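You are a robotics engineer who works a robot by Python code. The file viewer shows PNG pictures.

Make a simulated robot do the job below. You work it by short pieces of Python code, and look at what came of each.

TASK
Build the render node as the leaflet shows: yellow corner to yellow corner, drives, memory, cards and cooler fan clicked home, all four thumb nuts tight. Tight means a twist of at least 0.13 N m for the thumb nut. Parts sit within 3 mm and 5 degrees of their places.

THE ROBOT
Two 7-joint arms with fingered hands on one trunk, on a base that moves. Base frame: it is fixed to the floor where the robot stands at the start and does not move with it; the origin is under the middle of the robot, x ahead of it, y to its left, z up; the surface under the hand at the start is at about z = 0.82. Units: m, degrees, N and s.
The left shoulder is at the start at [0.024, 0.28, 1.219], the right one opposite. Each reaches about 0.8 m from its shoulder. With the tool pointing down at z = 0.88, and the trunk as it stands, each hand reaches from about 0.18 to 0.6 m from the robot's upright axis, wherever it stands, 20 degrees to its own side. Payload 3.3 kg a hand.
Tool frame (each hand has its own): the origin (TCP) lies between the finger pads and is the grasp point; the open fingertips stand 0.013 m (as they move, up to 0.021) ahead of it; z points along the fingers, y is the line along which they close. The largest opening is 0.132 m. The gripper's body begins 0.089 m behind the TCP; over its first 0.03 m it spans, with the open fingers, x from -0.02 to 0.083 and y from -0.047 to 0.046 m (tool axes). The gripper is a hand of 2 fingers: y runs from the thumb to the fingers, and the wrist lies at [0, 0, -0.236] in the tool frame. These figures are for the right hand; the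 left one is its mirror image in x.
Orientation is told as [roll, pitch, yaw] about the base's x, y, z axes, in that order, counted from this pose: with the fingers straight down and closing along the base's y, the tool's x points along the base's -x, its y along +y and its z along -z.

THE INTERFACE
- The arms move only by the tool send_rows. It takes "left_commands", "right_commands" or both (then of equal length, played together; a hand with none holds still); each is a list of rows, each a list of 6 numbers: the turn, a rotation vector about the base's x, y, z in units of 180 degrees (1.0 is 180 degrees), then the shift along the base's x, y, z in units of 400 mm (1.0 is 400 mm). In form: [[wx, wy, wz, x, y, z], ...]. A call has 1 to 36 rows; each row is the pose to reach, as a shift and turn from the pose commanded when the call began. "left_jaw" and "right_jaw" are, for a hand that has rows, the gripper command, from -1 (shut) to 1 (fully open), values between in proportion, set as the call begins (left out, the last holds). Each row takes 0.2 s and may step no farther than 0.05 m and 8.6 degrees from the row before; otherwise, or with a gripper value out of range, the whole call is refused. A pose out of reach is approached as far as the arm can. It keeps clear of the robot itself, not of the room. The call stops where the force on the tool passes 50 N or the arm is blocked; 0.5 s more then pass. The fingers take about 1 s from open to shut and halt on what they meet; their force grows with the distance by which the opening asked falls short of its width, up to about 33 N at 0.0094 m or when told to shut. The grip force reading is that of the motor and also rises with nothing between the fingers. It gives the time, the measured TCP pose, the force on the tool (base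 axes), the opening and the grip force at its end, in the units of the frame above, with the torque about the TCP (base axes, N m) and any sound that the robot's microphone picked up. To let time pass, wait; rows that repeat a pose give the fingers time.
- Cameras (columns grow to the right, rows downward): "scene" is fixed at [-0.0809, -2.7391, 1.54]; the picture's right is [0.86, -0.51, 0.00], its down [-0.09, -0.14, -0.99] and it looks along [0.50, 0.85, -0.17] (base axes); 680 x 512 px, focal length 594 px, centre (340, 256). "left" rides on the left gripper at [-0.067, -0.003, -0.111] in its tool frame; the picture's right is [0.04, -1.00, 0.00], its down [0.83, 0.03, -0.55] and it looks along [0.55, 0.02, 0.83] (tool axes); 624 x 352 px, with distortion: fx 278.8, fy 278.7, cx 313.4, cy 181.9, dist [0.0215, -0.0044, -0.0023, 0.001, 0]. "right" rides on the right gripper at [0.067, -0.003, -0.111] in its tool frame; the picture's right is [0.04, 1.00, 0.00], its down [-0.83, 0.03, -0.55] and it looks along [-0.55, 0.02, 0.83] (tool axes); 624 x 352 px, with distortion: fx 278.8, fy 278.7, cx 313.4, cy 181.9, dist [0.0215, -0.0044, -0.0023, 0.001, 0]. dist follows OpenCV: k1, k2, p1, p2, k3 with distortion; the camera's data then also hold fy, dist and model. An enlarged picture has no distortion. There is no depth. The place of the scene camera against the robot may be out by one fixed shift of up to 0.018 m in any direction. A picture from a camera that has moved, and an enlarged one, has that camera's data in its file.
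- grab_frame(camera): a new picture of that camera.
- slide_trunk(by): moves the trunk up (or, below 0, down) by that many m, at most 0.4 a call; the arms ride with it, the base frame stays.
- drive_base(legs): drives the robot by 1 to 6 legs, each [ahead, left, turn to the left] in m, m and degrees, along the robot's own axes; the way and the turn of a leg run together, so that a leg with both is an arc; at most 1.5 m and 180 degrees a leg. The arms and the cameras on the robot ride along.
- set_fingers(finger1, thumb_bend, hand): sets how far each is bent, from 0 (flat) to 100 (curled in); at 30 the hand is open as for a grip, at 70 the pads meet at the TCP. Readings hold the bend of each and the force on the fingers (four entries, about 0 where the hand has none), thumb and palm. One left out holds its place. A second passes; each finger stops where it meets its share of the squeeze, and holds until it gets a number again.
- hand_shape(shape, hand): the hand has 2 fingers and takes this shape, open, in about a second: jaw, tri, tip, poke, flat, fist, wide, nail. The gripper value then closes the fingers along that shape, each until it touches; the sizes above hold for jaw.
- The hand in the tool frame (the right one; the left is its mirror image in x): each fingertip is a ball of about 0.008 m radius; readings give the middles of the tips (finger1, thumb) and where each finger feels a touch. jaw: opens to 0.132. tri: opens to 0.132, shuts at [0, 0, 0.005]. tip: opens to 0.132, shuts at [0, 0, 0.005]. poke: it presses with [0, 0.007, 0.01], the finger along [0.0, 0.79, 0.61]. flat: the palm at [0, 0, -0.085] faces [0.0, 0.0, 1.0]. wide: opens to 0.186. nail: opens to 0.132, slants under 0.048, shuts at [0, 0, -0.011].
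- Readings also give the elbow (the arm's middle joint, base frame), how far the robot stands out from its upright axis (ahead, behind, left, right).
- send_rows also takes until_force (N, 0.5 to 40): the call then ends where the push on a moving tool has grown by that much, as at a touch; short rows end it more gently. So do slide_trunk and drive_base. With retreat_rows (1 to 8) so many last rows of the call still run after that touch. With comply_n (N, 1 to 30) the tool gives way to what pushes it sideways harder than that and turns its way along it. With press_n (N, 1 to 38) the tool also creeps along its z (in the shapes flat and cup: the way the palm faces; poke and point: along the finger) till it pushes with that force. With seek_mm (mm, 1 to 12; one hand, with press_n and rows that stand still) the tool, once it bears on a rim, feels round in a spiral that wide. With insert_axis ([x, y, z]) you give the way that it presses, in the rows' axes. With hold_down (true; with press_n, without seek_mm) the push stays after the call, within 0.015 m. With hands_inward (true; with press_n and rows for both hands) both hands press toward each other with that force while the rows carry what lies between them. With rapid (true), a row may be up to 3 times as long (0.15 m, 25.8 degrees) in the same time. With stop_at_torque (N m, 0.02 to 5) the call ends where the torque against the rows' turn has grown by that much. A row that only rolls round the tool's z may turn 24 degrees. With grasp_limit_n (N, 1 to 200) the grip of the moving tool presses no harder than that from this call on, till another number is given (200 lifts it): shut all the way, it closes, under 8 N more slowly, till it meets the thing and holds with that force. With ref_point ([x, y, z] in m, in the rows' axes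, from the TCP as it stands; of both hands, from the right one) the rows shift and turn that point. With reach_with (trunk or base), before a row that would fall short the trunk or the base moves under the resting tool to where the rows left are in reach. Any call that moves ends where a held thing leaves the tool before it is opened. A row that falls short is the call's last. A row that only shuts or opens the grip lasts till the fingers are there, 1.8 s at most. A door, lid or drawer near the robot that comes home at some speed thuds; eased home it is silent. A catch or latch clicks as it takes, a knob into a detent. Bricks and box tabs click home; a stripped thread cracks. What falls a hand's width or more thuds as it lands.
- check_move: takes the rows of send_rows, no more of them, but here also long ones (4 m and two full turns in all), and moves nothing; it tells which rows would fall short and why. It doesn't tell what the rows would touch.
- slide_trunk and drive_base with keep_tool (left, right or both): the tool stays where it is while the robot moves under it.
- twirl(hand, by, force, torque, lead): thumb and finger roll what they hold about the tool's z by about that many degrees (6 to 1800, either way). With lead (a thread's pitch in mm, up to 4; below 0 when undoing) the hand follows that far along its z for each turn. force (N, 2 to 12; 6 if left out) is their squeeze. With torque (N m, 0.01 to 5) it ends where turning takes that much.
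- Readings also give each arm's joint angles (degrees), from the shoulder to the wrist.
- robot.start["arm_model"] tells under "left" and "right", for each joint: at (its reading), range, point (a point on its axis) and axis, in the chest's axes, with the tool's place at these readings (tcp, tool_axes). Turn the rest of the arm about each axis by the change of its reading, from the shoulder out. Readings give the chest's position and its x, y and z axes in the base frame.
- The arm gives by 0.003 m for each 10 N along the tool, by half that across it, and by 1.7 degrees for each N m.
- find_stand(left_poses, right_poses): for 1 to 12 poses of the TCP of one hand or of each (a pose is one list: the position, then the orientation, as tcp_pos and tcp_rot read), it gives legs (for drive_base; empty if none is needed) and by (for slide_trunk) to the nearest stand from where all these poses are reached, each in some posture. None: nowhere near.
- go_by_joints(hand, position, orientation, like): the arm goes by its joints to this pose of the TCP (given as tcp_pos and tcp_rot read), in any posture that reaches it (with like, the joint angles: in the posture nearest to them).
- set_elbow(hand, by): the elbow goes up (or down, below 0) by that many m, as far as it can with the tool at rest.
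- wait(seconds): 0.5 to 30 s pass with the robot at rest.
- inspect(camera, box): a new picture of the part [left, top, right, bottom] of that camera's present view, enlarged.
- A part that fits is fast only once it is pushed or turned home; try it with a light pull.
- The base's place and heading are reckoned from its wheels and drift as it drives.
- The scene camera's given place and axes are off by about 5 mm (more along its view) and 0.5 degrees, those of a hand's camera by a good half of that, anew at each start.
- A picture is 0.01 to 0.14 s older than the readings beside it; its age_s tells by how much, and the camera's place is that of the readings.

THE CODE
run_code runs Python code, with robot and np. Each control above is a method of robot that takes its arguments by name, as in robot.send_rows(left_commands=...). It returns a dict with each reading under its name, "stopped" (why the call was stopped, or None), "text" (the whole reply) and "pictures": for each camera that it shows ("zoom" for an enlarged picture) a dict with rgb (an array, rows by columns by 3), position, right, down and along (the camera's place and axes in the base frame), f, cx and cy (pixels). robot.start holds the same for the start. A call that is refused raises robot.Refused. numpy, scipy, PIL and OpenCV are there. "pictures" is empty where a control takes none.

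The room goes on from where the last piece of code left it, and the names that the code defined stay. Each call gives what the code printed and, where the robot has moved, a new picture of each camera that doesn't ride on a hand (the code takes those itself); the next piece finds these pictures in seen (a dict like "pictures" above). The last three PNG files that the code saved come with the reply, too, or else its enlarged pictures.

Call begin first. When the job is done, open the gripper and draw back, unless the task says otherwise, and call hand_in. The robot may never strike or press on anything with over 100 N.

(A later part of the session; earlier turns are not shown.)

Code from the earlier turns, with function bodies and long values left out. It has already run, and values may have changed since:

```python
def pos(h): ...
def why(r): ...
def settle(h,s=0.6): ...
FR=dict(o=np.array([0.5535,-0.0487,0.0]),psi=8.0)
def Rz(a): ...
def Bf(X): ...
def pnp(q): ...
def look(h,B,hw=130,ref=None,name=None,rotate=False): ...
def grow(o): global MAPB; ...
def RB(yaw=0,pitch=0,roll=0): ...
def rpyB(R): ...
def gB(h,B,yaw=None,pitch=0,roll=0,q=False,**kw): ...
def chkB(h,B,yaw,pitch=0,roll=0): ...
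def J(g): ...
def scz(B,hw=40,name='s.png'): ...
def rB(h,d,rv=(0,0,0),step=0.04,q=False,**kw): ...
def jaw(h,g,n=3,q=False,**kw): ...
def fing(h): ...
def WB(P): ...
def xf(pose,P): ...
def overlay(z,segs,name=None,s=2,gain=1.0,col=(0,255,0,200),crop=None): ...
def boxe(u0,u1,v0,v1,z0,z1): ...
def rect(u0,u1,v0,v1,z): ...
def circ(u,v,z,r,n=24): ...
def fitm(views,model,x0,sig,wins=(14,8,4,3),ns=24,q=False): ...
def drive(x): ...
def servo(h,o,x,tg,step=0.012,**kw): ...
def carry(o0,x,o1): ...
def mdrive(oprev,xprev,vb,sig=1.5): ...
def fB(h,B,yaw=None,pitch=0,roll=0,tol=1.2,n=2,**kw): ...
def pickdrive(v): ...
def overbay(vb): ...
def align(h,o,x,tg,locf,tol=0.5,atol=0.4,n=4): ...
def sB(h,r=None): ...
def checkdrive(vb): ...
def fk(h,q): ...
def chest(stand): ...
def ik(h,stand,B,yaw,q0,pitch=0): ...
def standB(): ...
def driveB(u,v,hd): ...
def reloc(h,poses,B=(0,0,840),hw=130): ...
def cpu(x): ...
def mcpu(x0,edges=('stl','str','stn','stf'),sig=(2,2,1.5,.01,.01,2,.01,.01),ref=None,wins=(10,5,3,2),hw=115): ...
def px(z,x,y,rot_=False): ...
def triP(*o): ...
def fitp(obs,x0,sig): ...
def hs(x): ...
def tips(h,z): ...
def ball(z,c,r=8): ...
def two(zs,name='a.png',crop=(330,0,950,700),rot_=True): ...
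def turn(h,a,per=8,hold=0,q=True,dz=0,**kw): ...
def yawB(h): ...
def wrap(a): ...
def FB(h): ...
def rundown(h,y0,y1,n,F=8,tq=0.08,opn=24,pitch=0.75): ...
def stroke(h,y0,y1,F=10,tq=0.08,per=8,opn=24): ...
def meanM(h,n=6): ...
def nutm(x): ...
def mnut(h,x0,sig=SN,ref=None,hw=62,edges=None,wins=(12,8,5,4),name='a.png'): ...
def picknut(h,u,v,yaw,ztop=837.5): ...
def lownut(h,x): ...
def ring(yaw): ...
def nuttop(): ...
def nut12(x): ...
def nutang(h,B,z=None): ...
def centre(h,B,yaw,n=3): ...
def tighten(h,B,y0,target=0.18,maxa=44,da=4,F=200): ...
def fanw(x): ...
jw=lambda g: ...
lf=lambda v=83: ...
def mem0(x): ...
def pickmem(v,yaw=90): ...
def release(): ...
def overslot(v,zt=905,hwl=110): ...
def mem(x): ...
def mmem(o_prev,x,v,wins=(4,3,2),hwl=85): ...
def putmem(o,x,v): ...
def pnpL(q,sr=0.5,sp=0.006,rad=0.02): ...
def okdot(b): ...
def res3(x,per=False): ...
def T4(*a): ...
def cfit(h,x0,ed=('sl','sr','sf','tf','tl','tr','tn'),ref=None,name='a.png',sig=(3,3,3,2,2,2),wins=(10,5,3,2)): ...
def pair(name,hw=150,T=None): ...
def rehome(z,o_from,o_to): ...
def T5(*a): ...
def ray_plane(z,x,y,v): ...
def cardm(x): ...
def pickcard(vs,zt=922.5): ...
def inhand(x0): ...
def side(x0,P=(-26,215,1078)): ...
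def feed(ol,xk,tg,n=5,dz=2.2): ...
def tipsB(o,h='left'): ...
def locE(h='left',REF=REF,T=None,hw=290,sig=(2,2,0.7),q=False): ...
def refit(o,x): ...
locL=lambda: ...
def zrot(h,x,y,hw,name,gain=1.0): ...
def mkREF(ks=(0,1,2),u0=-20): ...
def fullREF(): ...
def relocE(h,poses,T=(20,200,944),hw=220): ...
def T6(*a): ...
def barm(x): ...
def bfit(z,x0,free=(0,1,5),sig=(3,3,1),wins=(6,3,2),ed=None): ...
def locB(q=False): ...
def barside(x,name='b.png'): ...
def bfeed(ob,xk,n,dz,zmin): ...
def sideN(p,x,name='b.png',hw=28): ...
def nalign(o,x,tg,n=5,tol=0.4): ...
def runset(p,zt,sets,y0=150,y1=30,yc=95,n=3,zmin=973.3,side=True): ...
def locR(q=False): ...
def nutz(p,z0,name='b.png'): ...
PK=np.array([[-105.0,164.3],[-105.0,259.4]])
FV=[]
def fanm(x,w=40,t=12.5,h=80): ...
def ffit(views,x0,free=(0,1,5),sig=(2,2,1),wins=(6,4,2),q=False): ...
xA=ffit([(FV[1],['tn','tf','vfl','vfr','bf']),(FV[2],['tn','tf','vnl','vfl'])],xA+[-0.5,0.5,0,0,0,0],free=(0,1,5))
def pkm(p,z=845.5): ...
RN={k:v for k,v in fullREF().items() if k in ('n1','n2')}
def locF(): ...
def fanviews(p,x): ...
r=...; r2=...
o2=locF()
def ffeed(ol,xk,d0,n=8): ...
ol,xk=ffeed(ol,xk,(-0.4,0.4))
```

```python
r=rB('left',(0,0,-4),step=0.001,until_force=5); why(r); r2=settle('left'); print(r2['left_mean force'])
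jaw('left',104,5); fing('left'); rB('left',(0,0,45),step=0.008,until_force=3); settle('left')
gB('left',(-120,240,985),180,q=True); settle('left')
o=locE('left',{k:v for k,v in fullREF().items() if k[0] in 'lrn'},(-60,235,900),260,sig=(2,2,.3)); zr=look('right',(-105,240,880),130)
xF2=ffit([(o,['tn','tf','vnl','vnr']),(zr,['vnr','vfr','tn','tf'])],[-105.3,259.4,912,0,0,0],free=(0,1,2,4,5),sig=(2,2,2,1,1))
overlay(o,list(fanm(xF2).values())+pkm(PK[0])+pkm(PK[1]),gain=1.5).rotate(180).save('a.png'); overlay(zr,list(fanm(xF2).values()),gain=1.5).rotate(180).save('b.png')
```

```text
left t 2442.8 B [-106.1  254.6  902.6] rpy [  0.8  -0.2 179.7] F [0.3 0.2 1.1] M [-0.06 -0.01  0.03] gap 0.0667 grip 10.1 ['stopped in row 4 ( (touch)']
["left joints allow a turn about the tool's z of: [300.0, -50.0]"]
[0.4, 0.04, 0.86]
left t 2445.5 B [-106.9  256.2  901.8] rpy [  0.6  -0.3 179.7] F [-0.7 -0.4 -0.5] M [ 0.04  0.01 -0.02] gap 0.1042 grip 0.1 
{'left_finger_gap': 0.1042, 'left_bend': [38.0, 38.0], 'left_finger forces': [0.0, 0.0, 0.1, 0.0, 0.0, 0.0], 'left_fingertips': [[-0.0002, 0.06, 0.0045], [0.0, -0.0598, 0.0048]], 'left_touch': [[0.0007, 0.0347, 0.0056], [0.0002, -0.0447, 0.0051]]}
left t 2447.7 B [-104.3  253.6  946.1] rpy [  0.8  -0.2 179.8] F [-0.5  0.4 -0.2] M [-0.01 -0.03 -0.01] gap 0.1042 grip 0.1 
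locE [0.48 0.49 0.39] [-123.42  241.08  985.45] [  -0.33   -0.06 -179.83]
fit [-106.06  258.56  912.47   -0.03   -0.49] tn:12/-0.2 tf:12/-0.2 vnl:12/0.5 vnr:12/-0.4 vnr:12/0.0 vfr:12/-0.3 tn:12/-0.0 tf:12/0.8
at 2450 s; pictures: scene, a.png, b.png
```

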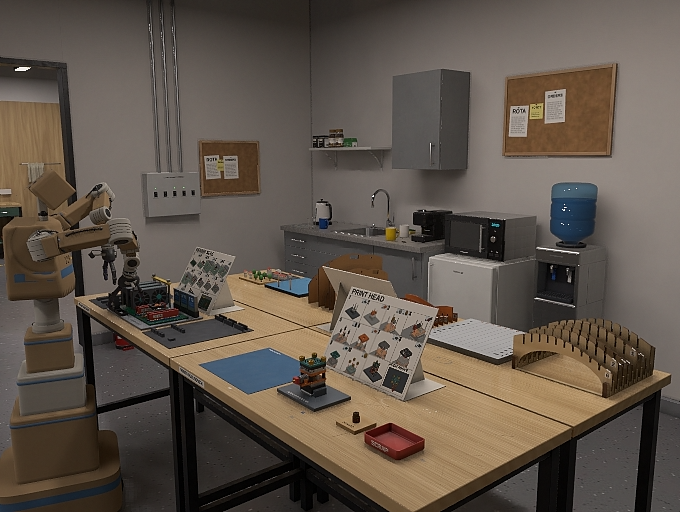

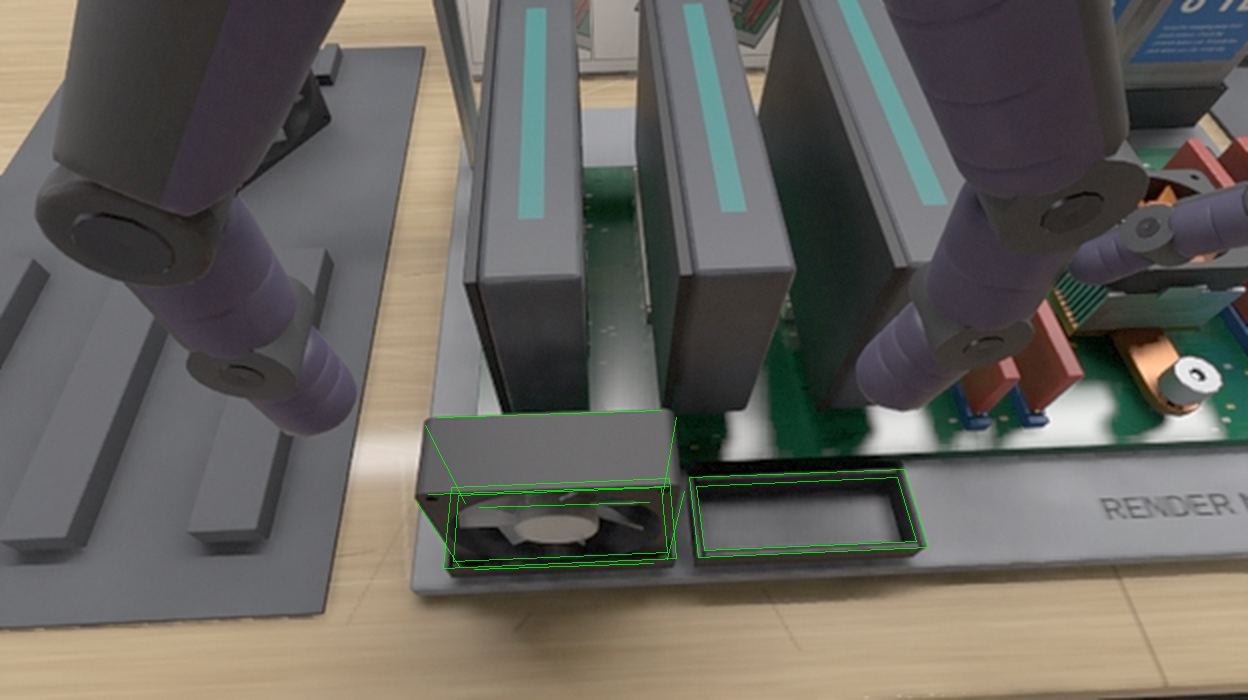

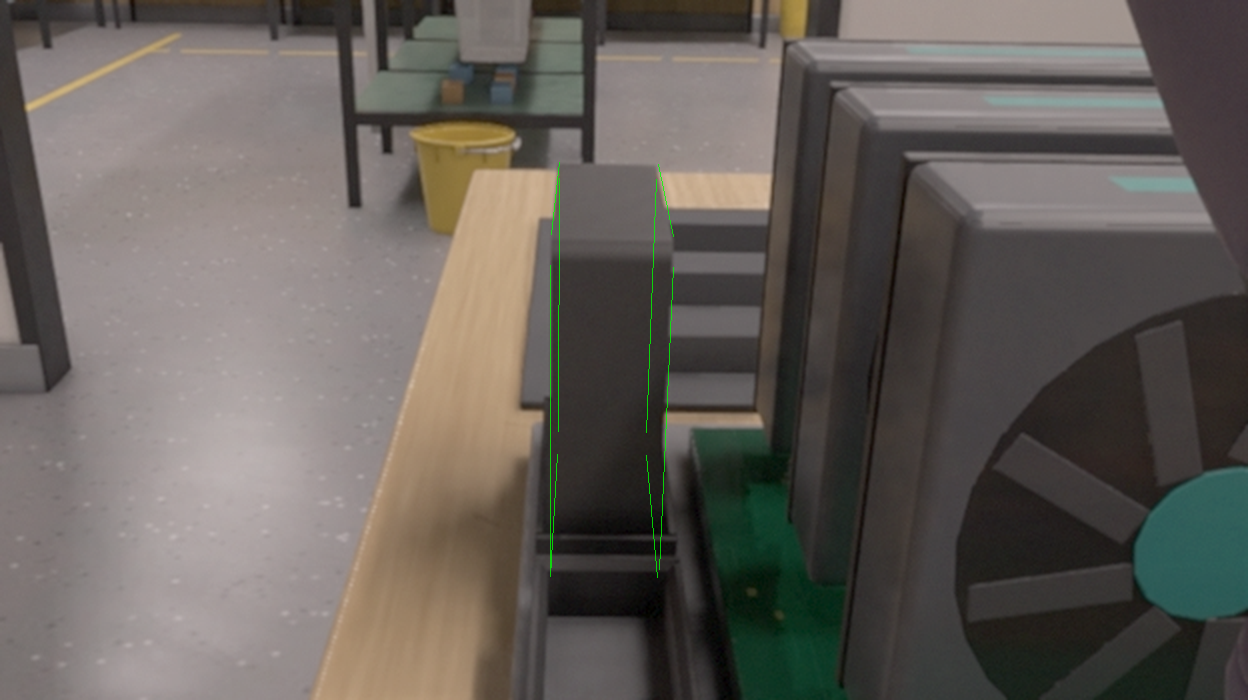

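```python
gB('right',(-125,40,925),86,-28,q=True)
gB('left',(-80,400,1000),160,q=True); gB('left',(120,450,990),145,q=True)
gp=xf(xA,(0,3,0))[0]; fB('left',(gp[0],gp[1],935),90+xA[5],jaw=J(36),step=0.03); settle('left')
z1=look('left',(xA[0],xA[1],885),200); xA1=ffit([(z1,['tn','tf']),(FV[1],['tn','tf','vfl','vfr','bf'])],xA); xA2=ffit([(z1,['tn','tf'])],xA1,free=(0,1,5),sig=(.5,.5,1))
overlay(z1,list(fanm(xA2).values())+[xf(xA2,[(-12.5,y,zz),(12.5,y,zz)]) for y,zz in ((40,-4),(40,-76),(-36,0),(36,0))],'a.png',gain=1.7)
```

```text
left t 2456.7 B [141.6 439.7 936.1] rpy [ -0.1   0.2 145.2] F [0.5 0.6 0.1] M [-0.01  0.03 -0.01] gap 0.037 grip 0.0 
fit [142.95 439.32  54.63] tn:8/0.9 tf:7/1.3 tn:12/-0.9 tf:12/-0.8 vfl:8/-0.0 vfr:12/0.0 bf:10/-0.0
fit [142.67 438.81  54.86] tn:8/-0.2 tf:7/0.3
at 2457 s; pictures: scene, a.png
```

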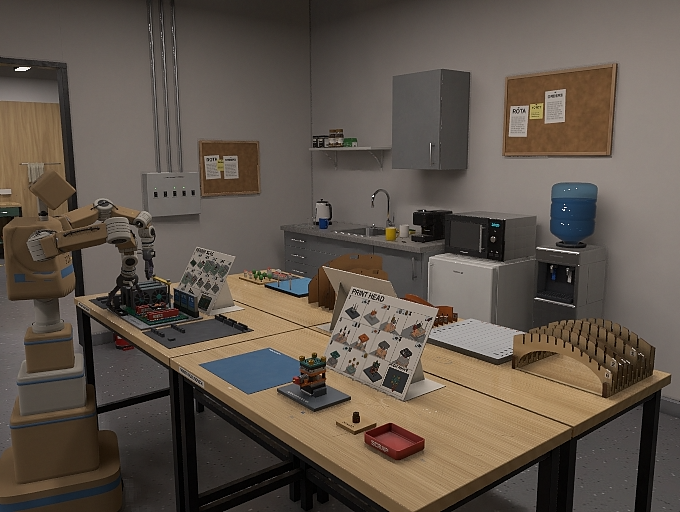

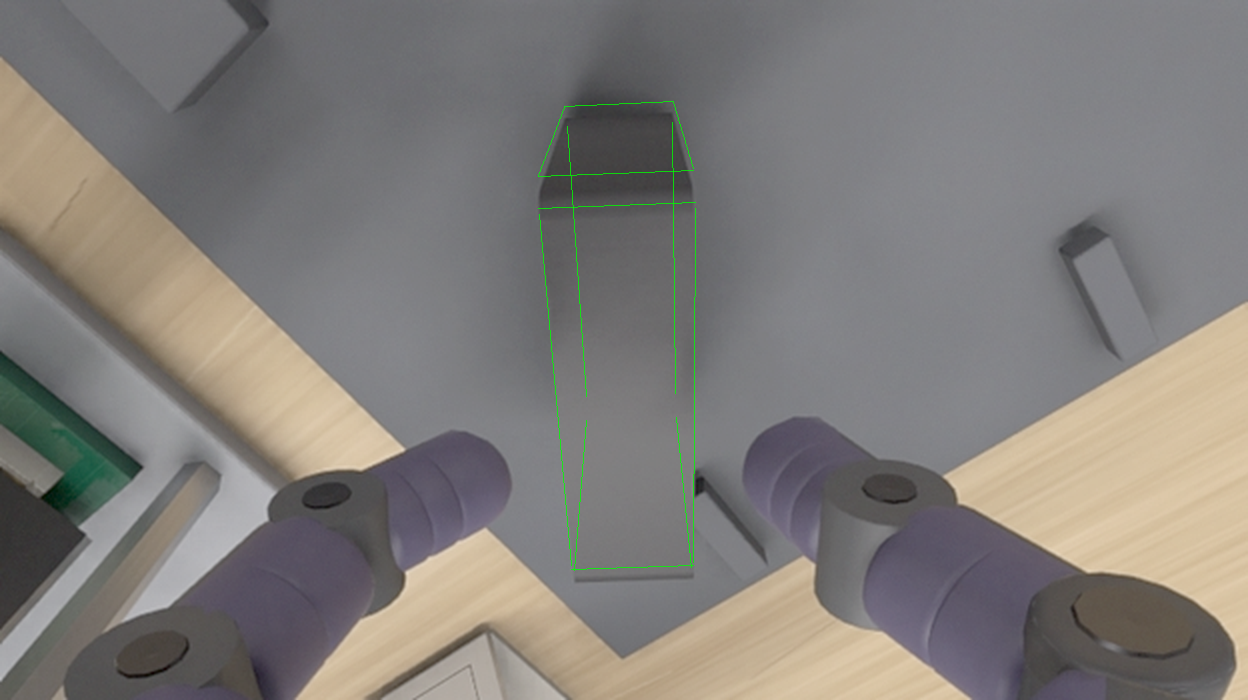

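```python
fanm0=fanm
def fanm(x):
    e=fanm0(x); e['er']=xf(x,[(-11,-39.2,-1.6),(11,-39.2,-1.6)]); e['el']=xf(x,[(-11,40,-76.4),(11,40,-76.4)]); return e
xA2[2]=903.8; xA2=ffit([(z1,['tn','tf','er','el'])],xA2,free=(0,1,5),sig=(2,2,1),wins=(8,5,3,2))
d=np.r_[xf(xA2,(0,2.5,0))[0][:2],897]-Bf(z1['tcp']); r=rB('left',d,step=0.008,until_force=3); settle('left')
z2=look('left',(xA[0],xA[1],885),220); xA3=ffit([(z2,['tn','tf','er','el'])],xA2,free=(0,1,2,5),sig=(2,2,1,1))
d=xf(xA3,(0,2.5,-7))[0]-Bf(z2['tcp']); print(d.round(2))
if np.abs(d).max()>0.6: rB('left',d*0.85,q=True)
jaw('left',29,3); fing('left'); settle('left')
z2=look('left',(xA[0],xA[1],885),220,name='b.png')
jaw('left',20,6,grasp_limit_n=5); fing('left'); settle('left')
z2=look('left',(xA[0],xA[1],885),220,name='a.png')
```

```text
fit [143.94 437.97  55.05] tn:9/-0.0 tf:6/0.1 er:12/-0.3 el:8/0.3
left t 2459.3 B [139.1 438.3 896.4] rpy [ -0.1   0.1 145.2] F [-0.1 -0.4  0.1] M [ 0.03 -0.    0.  ] gap 0.0371 grip 0.0 
fit [143.15 436.7  902.64  55.21] tn:12/-0.0 tf:11/-0.0 er:12/0.1 el:9/0.2
[2.57 0.22 0.08]
left t 2461.6 B [141.3 439.  896.7] rpy [  0.    0.2 145.2] F [ 0.3 -0.   0.2] M [0.01 0.01 0.02] gap 0.0288 grip 0.0 
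{'left_finger_gap': 0.0288, 'left_bend': [61.0, 61.0], 'left_finger forces': [0.0, 0.0, 0.0, 0.0, 0.0, 0.0], 'left_fingertips': [[0.0002, 0.0229, 0.0052], [0.0003, -0.0228, 0.0053]], 'left_touch': [[0.0007, 0.0347, 0.0056], [0.0002, -0.0447, 0.0051]]}
left t 2464.0 B [141.3 439.  896.7] rpy [ -0.1   0.2 145.2] F [1.1 0.4 0. ] M [ 0.03 -0.02  0.  ] gap 0.0233 grip 5.2 
{'left_finger_gap': 0.0233, 'left_bend': [64.0, 63.0], 'left_finger forces': [3.6, 0.0, 0.1, 0.0, 3.7, 0.0], 'left_fingertips': [[-0.0002, 0.0177, 0.0049], [0.0006, -0.0186, 0.0041]], 'left_touch': [[0.0007, 0.0129, 0.0053], [0.0001, -0.0124, 0.0036]]}
at 2465 s; pictures: scene, b.png, a.png
```

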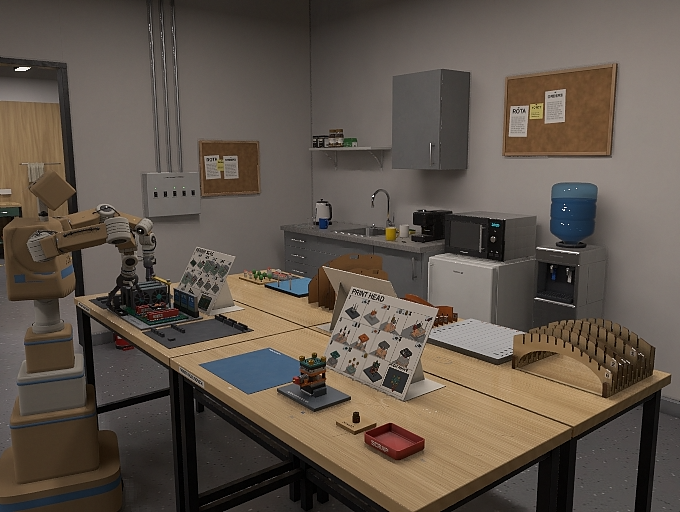

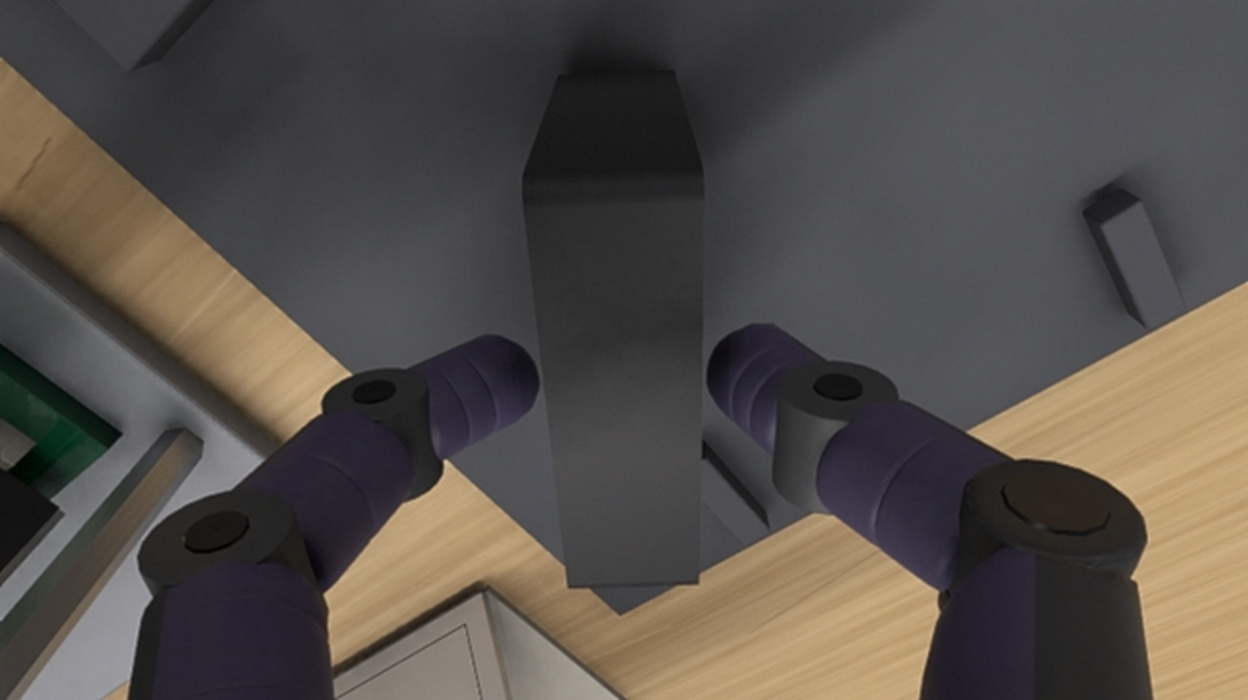

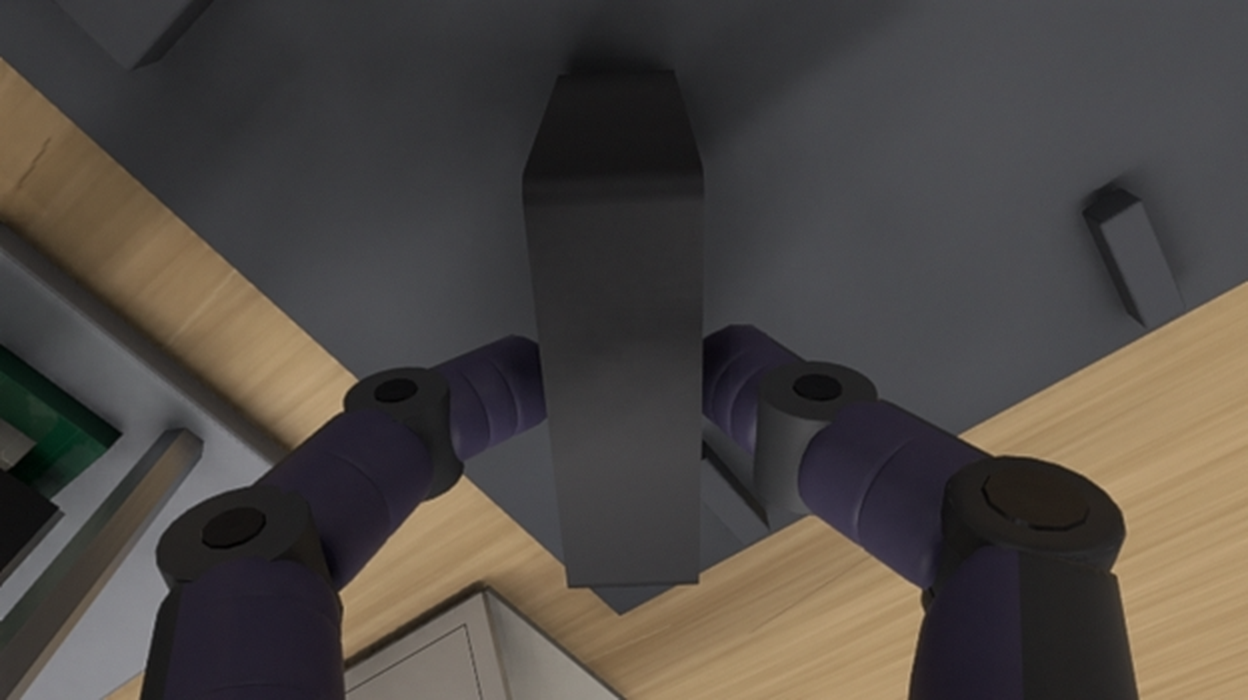

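```python
jaw('left',0,3,grasp_limit_n=10); fing('left'); settle('left')
z2=look('left',(xA[0],xA[1],885),220); xA3=ffit([(z2,['tn','tf','er','el'])],np.r_[xA3[:2],903.6,0,0,xA3[5]],free=(0,1,5),sig=(2,2,1)); print((xA3[:3]-Bf(z2['tcp'])).round(2))
rB('left',(0,0,20),step=0.005); r=settle('left',1.2); print(r['left_mean force'])
z3=look('left',(xA[0],xA[1],905),220); xc=carry(z2,xA3,z3); overlay(z3,list(fanm(xc).values()),'c.png',gain=1.6)
gB('left',(140,440,1005),145,step=0.025,q=True); gB('left',(-60,420,1010),110,step=0.03,q=True); gB('left',(-107,330,1010),90,step=0.025,q=True); gB('left',(-107,165,1008),90,step=0.025); settle('left')
ol=look('left',(-100,165,930),260); xk=carry(z3,xc,ol); print(xk.round(2))
overlay(ol,list(fanm(xk).values())+pkm(PK[0])+[fanm(xF2)[k] for k in ('tn','tf','er')]+list(RN.values()),'a.png',gain=1.5)
zr=look('right',(-105,160,930),170); overlay(zr,list(fanm(xk).values())+pkm(PK[0]),gain=1.5).rotate(180).save('b.png')
```

```text
left t 2465.4 B [141.3 438.9 896.5] rpy [  0.    0.2 145.2] F [-0.5 -0.  -0.2] M [-0.01  0.01 -0.02] gap 0.0228 grip 10.1 
{'left_finger_gap': 0.0228, 'left_bend': [64.0, 63.0], 'left_finger forces': [8.3, 0.0, 0.1, 0.0, 8.3, 0.0], 'left_fingertips': [[-0.0002, 0.0177, 0.0049], [0.0006, -0.0186, 0.0041]], 'left_touch': [[0.0001, 0.0121, 0.005], [-0.0005, -0.0122, 0.0037]]}
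fit [143.63 437.72  55.17] tn:12/-0.4 tf:11/0.5 er:10/1.8 el:12/-0.2
[ 2.12 -1.01  7.55]
left t 2467.3 B [142.5 440.4 917.6] rpy [  0.   -0.2 145.1] F [ 0.2  0.4 -0.3] M [-0.03  0.03  0.  ] gap 0.0231 grip 9.9 
[0.18, 0.03, -0.82]
left t 2476.1 B [-107.2  163.9 1005. ] rpy [-0.2  0.2 89.8] F [-0.5 -0.3 -1. ] M [ 0.02 -0.02 -0.01] gap 0.023 grip 9.9 
[-106.71  162.18 1012.85   -0.04   -0.16   -0.2 ]
at 2477 s; pictures: scene, c.png, a.png, b.png
```

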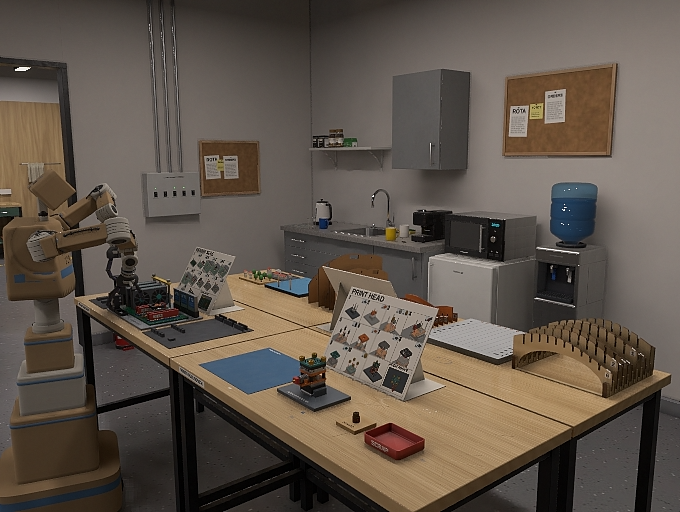

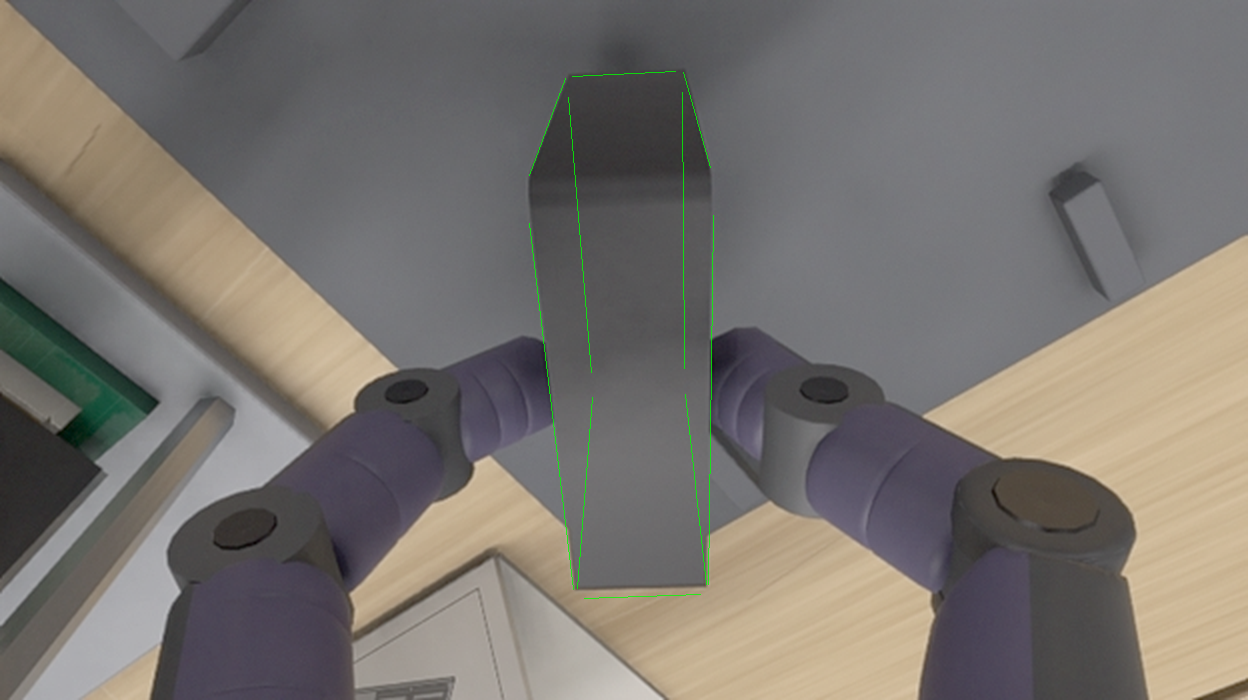

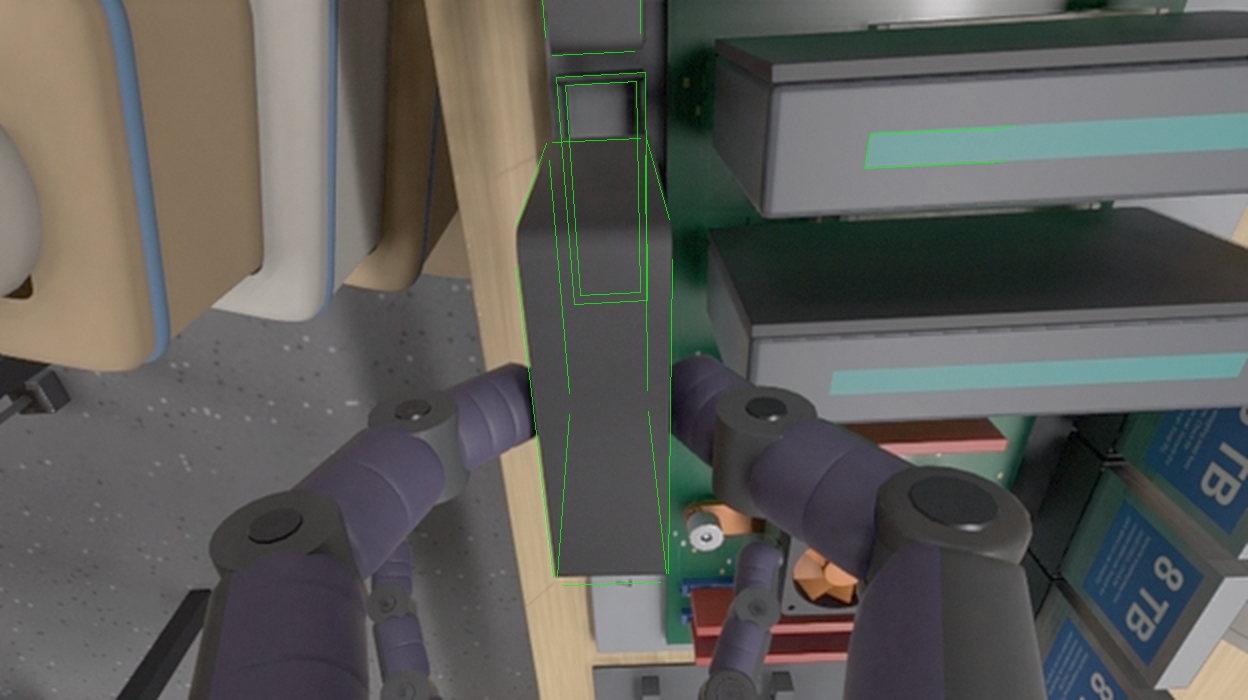

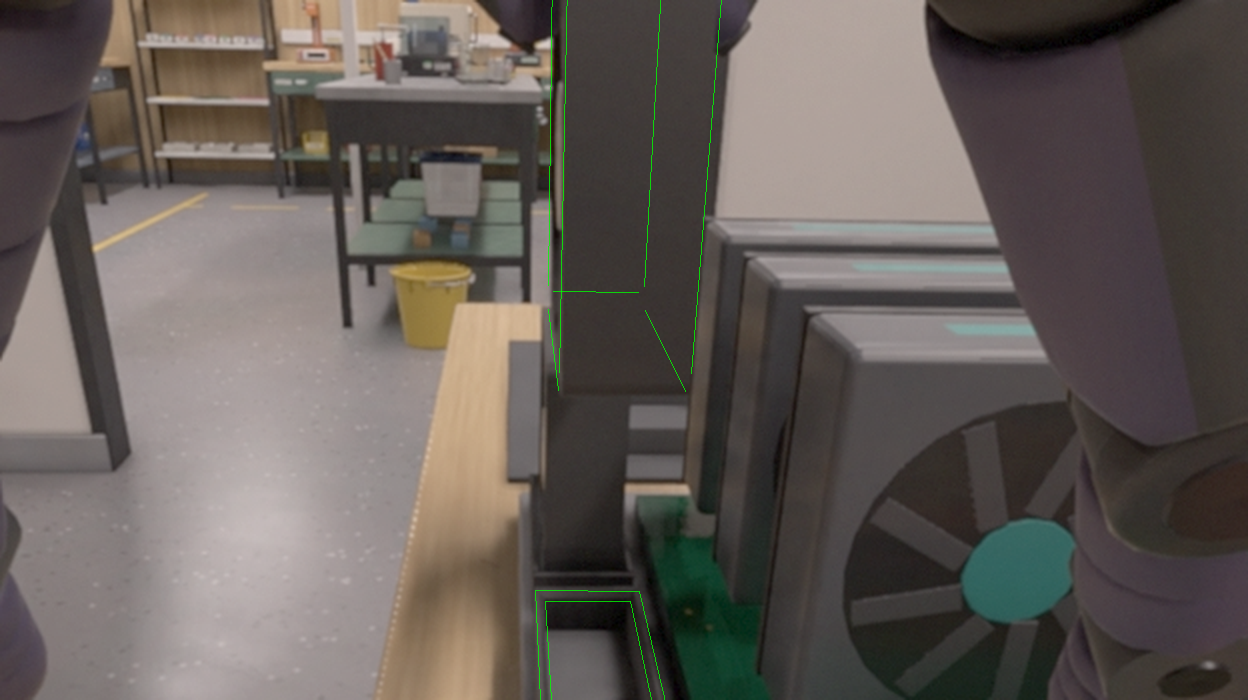

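```python
print(Bf(pos('left')), Bf(pos('right')))
ol2=locF()
zr=look('right',xk[:3]-[0,40,45],70)
a=overlay(ol2,list(fanm(xk).values())+pkm(PK[0]),gain=1.6,col=(0,255,0,90)); a.save('a.png')
b=overlay(zr,list(fanm(xk).values()),gain=1.6,col=(0,255,0,90)); b.save('b.png')
```

```text
[-107.0327  164.1889 1005.    ] [-124.1597   40.3668  924.9   ]
at 2477 s; pictures: a.png, b.png
```

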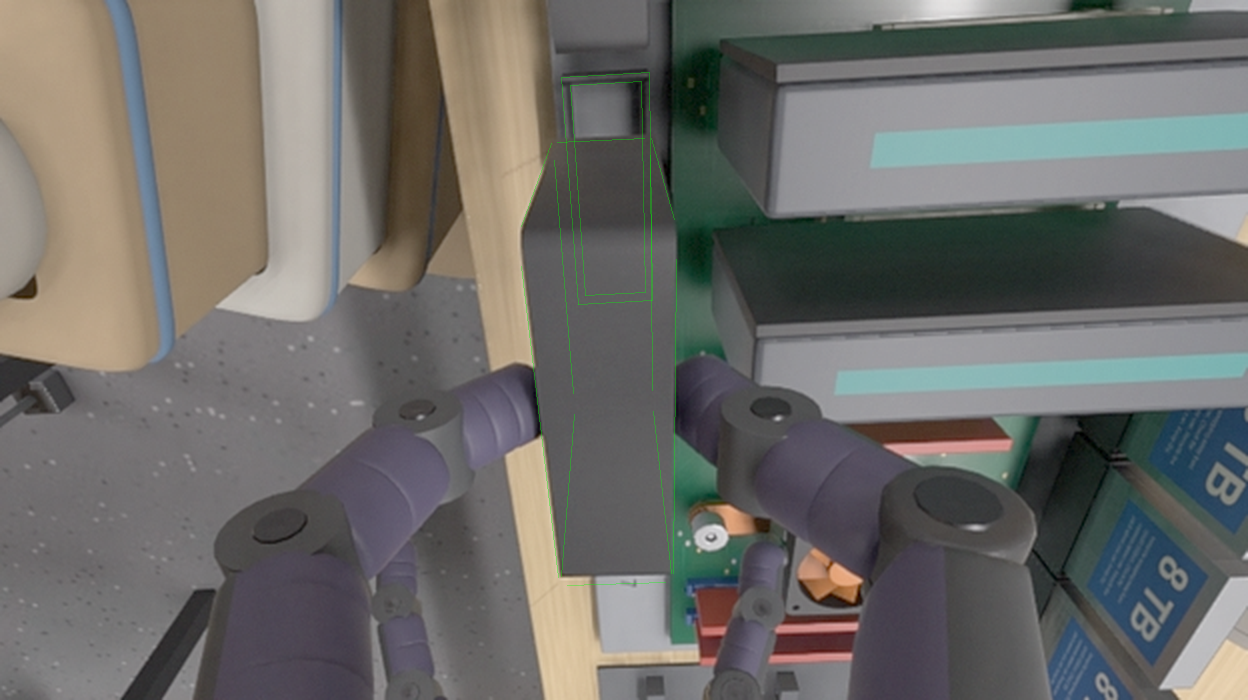

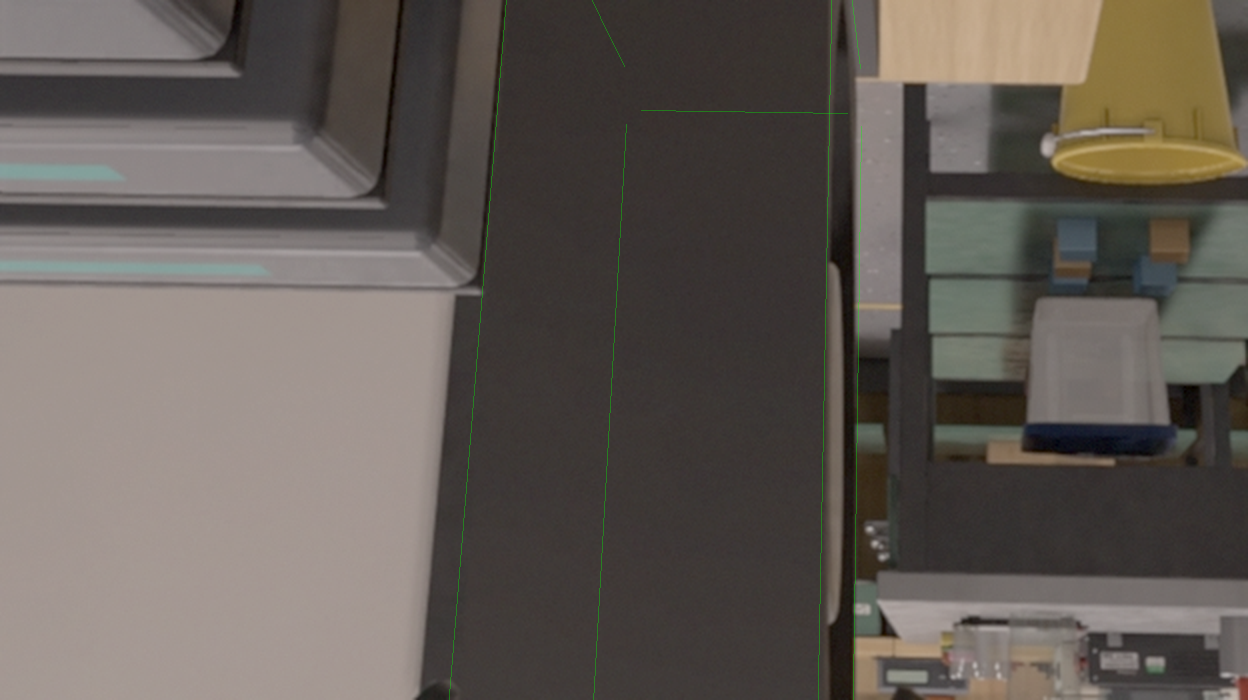

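```python
zr=look('right',xk[:3]-[0,40,35],130)
b=overlay(zr,list(fanm(xk).values())+[xf(xk,[(-11,-40,-78),(11,-40,-78)])],gain=1.9,col=(0,255,0,90)); b.rotate(180).save('b.png')
print(zr['position'] if 'position' in zr else zr.keys())
print(Bf(zr['position']) if 'position' in zr else '')
print(Bf(ol2['position']) if 'position' in ol2 else '')
```

```text
[ 0.4385 -0.1325  0.992 ]
[-128.1052  -67.5183  991.9793]
[-103.6801  233.9283 1117.7548]
at 2477 s; pictures: b.png
```

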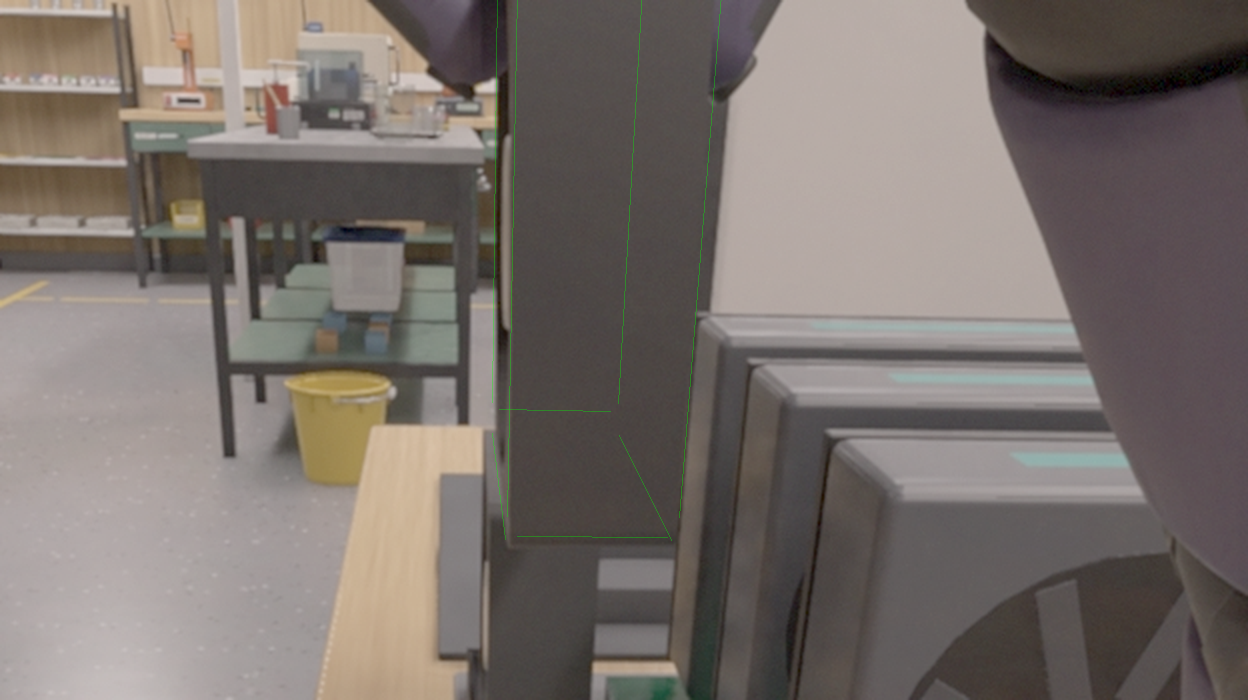

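```python
def fanm(x):
    e=fanm0(x); e['er']=xf(x,[(-11,-39.2,-1.6),(11,-39.2,-1.6)]); e['el']=xf(x,[(-11,40,-76.4),(11,40,-76.4)]); e['eb']=xf(x,[(-10,-40,-78.7),(2,-40,-78.7)]); return e
x1=ffit([(ol2,['tn','tf','er','el']),(zr,['vnr','vfr'])],xk,free=(0,1,3,4,5),sig=(2,2,2,1,1))
print(x1.round(2))
x2=ffit([(ol2,['tn','tf','er','el']),(zr,['vnr','vfr','eb'])],xk,free=(0,1,2,3,4,5),sig=(2,2,2,2,1,1))
print(x2.round(2))
zl=look('left',xk[:3]+[0,0,-20],90)
overlay(zl,list(fanm(x2).values()),gain=1.9,col=(0,255,0,90)).save('a.png')
```

```text
fit [-106.83  166.73   -2.99   -0.83   -0.59] tn:12/-0.6 tf:12/0.1 er:12/0.0 el:12/-0.1 vnr:11/-0.6 vfr:6/0.8
[-106.83  166.73 1012.85   -2.99   -0.83   -0.59]
fit [-106.82  164.05 1011.47   -1.06   -0.82   -0.52] tn:12/-0.2 tf:12/-0.0 er:12/0.0 el:12/-0.0 vnr:11/-0.8 vfr:7/0.7 eb:12/0.0
[-106.82  164.05 1011.47   -1.06   -0.82   -0.52]
at 2477 s; pictures: a.png
```

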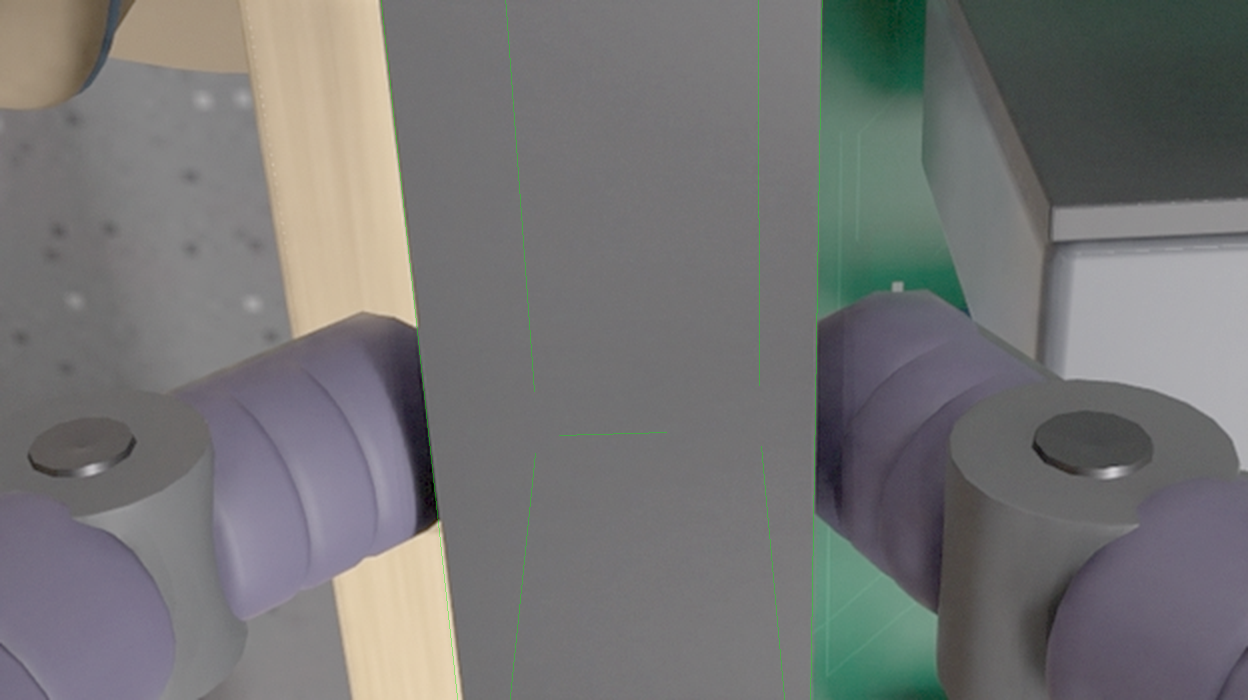

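```python
xk=x2.copy(); xk[4]=-0.5; ol=ol2
ol,xk=align('left',ol,xk,[-105.7,164.3,845.5+80+45],locF,n=1)
print(Bf(pos('left')))
a=overlay(ol,list(fanm(xk).values())+pkm(PK[0]),gain=1.6,col=(0,255,0,90)); a.save('a.png')
zr=look('right',xk[:3]-[0,40,45],130)
b=overlay(zr,list(fanm(xk).values())+pkm(PK[0]),gain=1.9,col=(0,255,0,90)); b.rotate(180).save('b.png')
```

```text
move [  1.06   0.37 -40.96] [1.06 0.5  0.52]
  part [-105.8   165.39  971.1     0.18    0.06   -0.09]
[-106.6482  165.5498  964.9   ]
at 2479 s; pictures: scene, a.png, b.png
```

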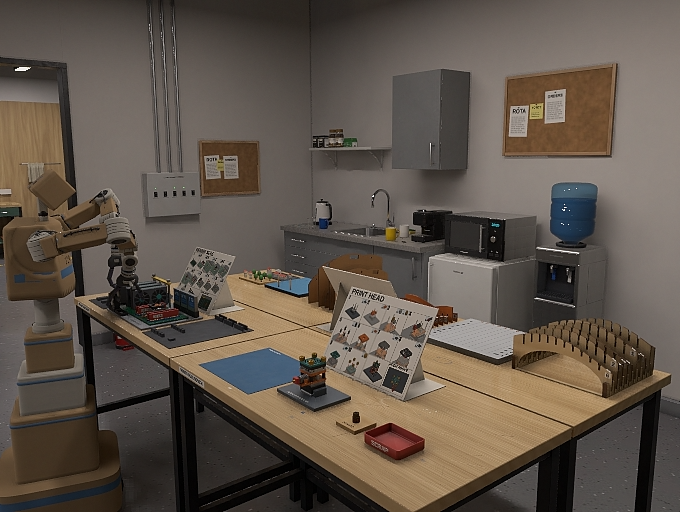

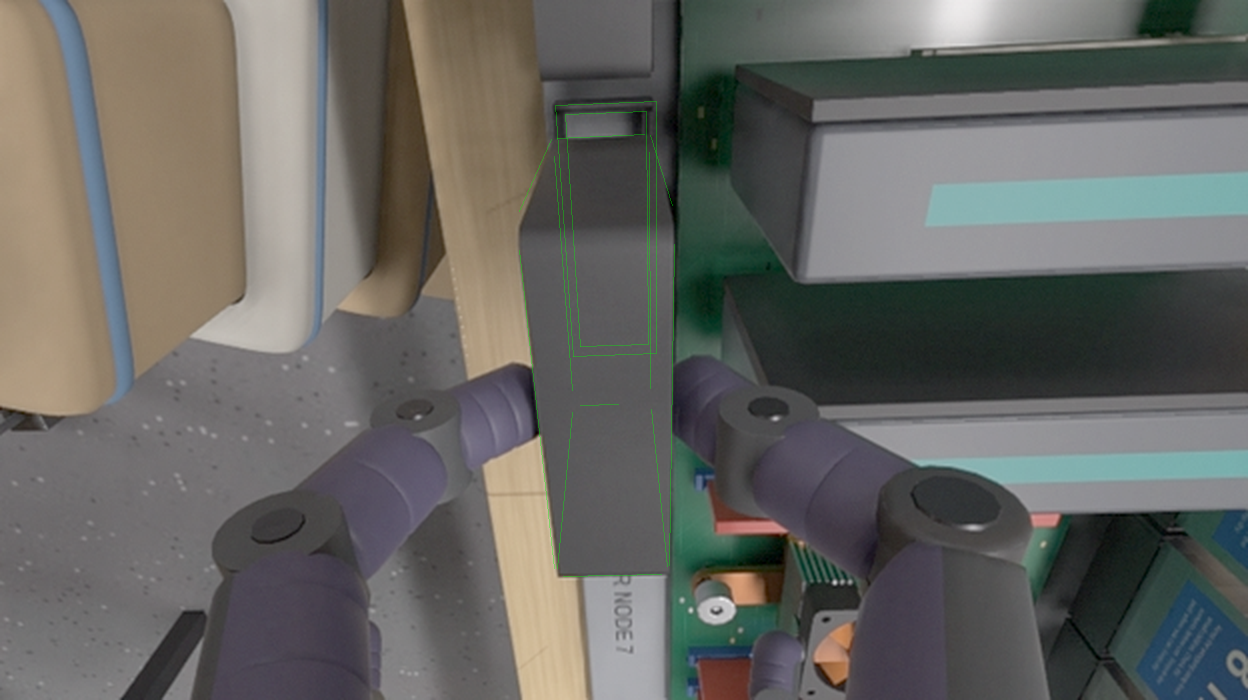

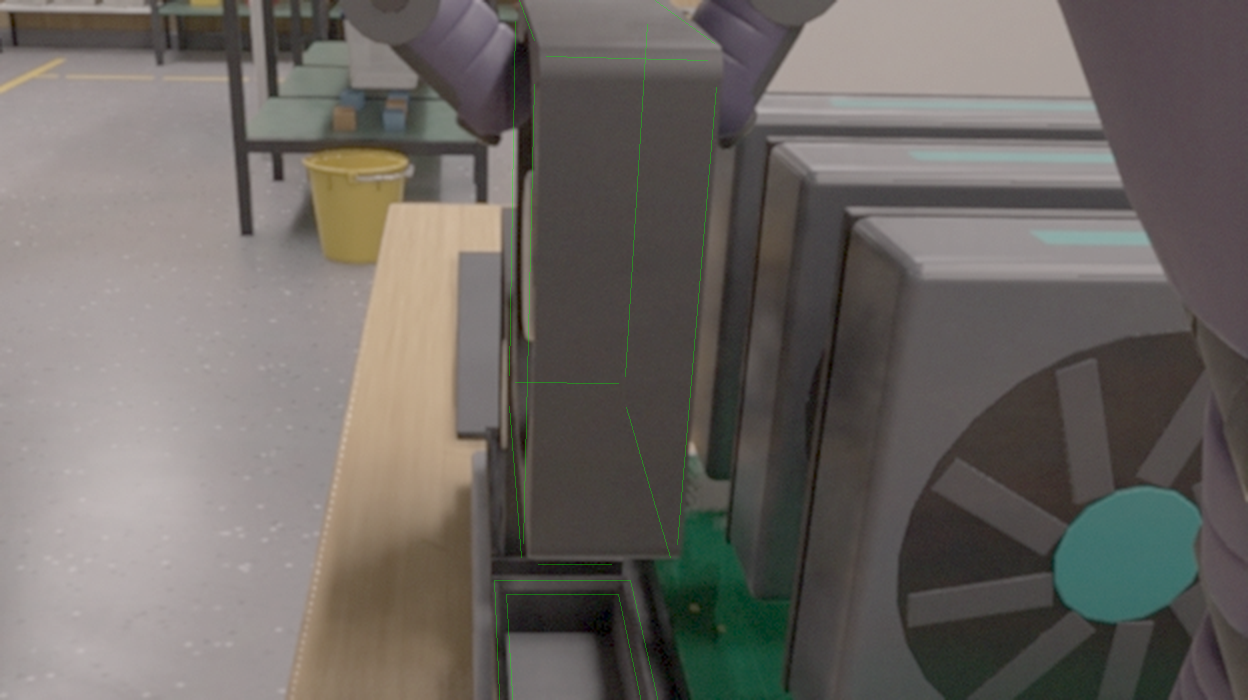

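```python
ol,xk=align('left',ol,xk,[-105.7,164.3,845.5+80+24],locF,n=1)
ol,xk=align('left',ol,xk,[-105.7,164.3,845.5+80+10],locF,n=1)
print(Bf(pos('left')))
a=look('left',(PK[0][0],PK[0][1]+36,848),45); b=look('right',(PK[0][0],PK[0][1]-40,852),45)
overlay(a,list(fanm(xk).values())+pkm(PK[0]),gain=2.2,col=(0,255,0,70)).save('a.png'); overlay(b,list(fanm(xk).values())+pkm(PK[0]),gain=2.2,col=(0,255,0,70)).rotate(180).save('b.png')
overlay(ol,list(fanm(xk).values())+pkm(PK[0]),gain=1.6,col=(0,255,0,90)).save('c.png')
```

```text
move [  0.11  -1.11 -21.61] [-0.18 -0.06  0.09]
  part [-105.68  165.69  950.85    0.18    0.06    0.18]
move [ -0.01  -1.41 -15.35] [-0.18 -0.06 -0.18]
  part [-105.23  163.42  934.3     0.13    0.03    0.16]
[-105.5267  163.3813  928.4   ]
at 2483 s; pictures: scene, a.png, b.png, c.png
```

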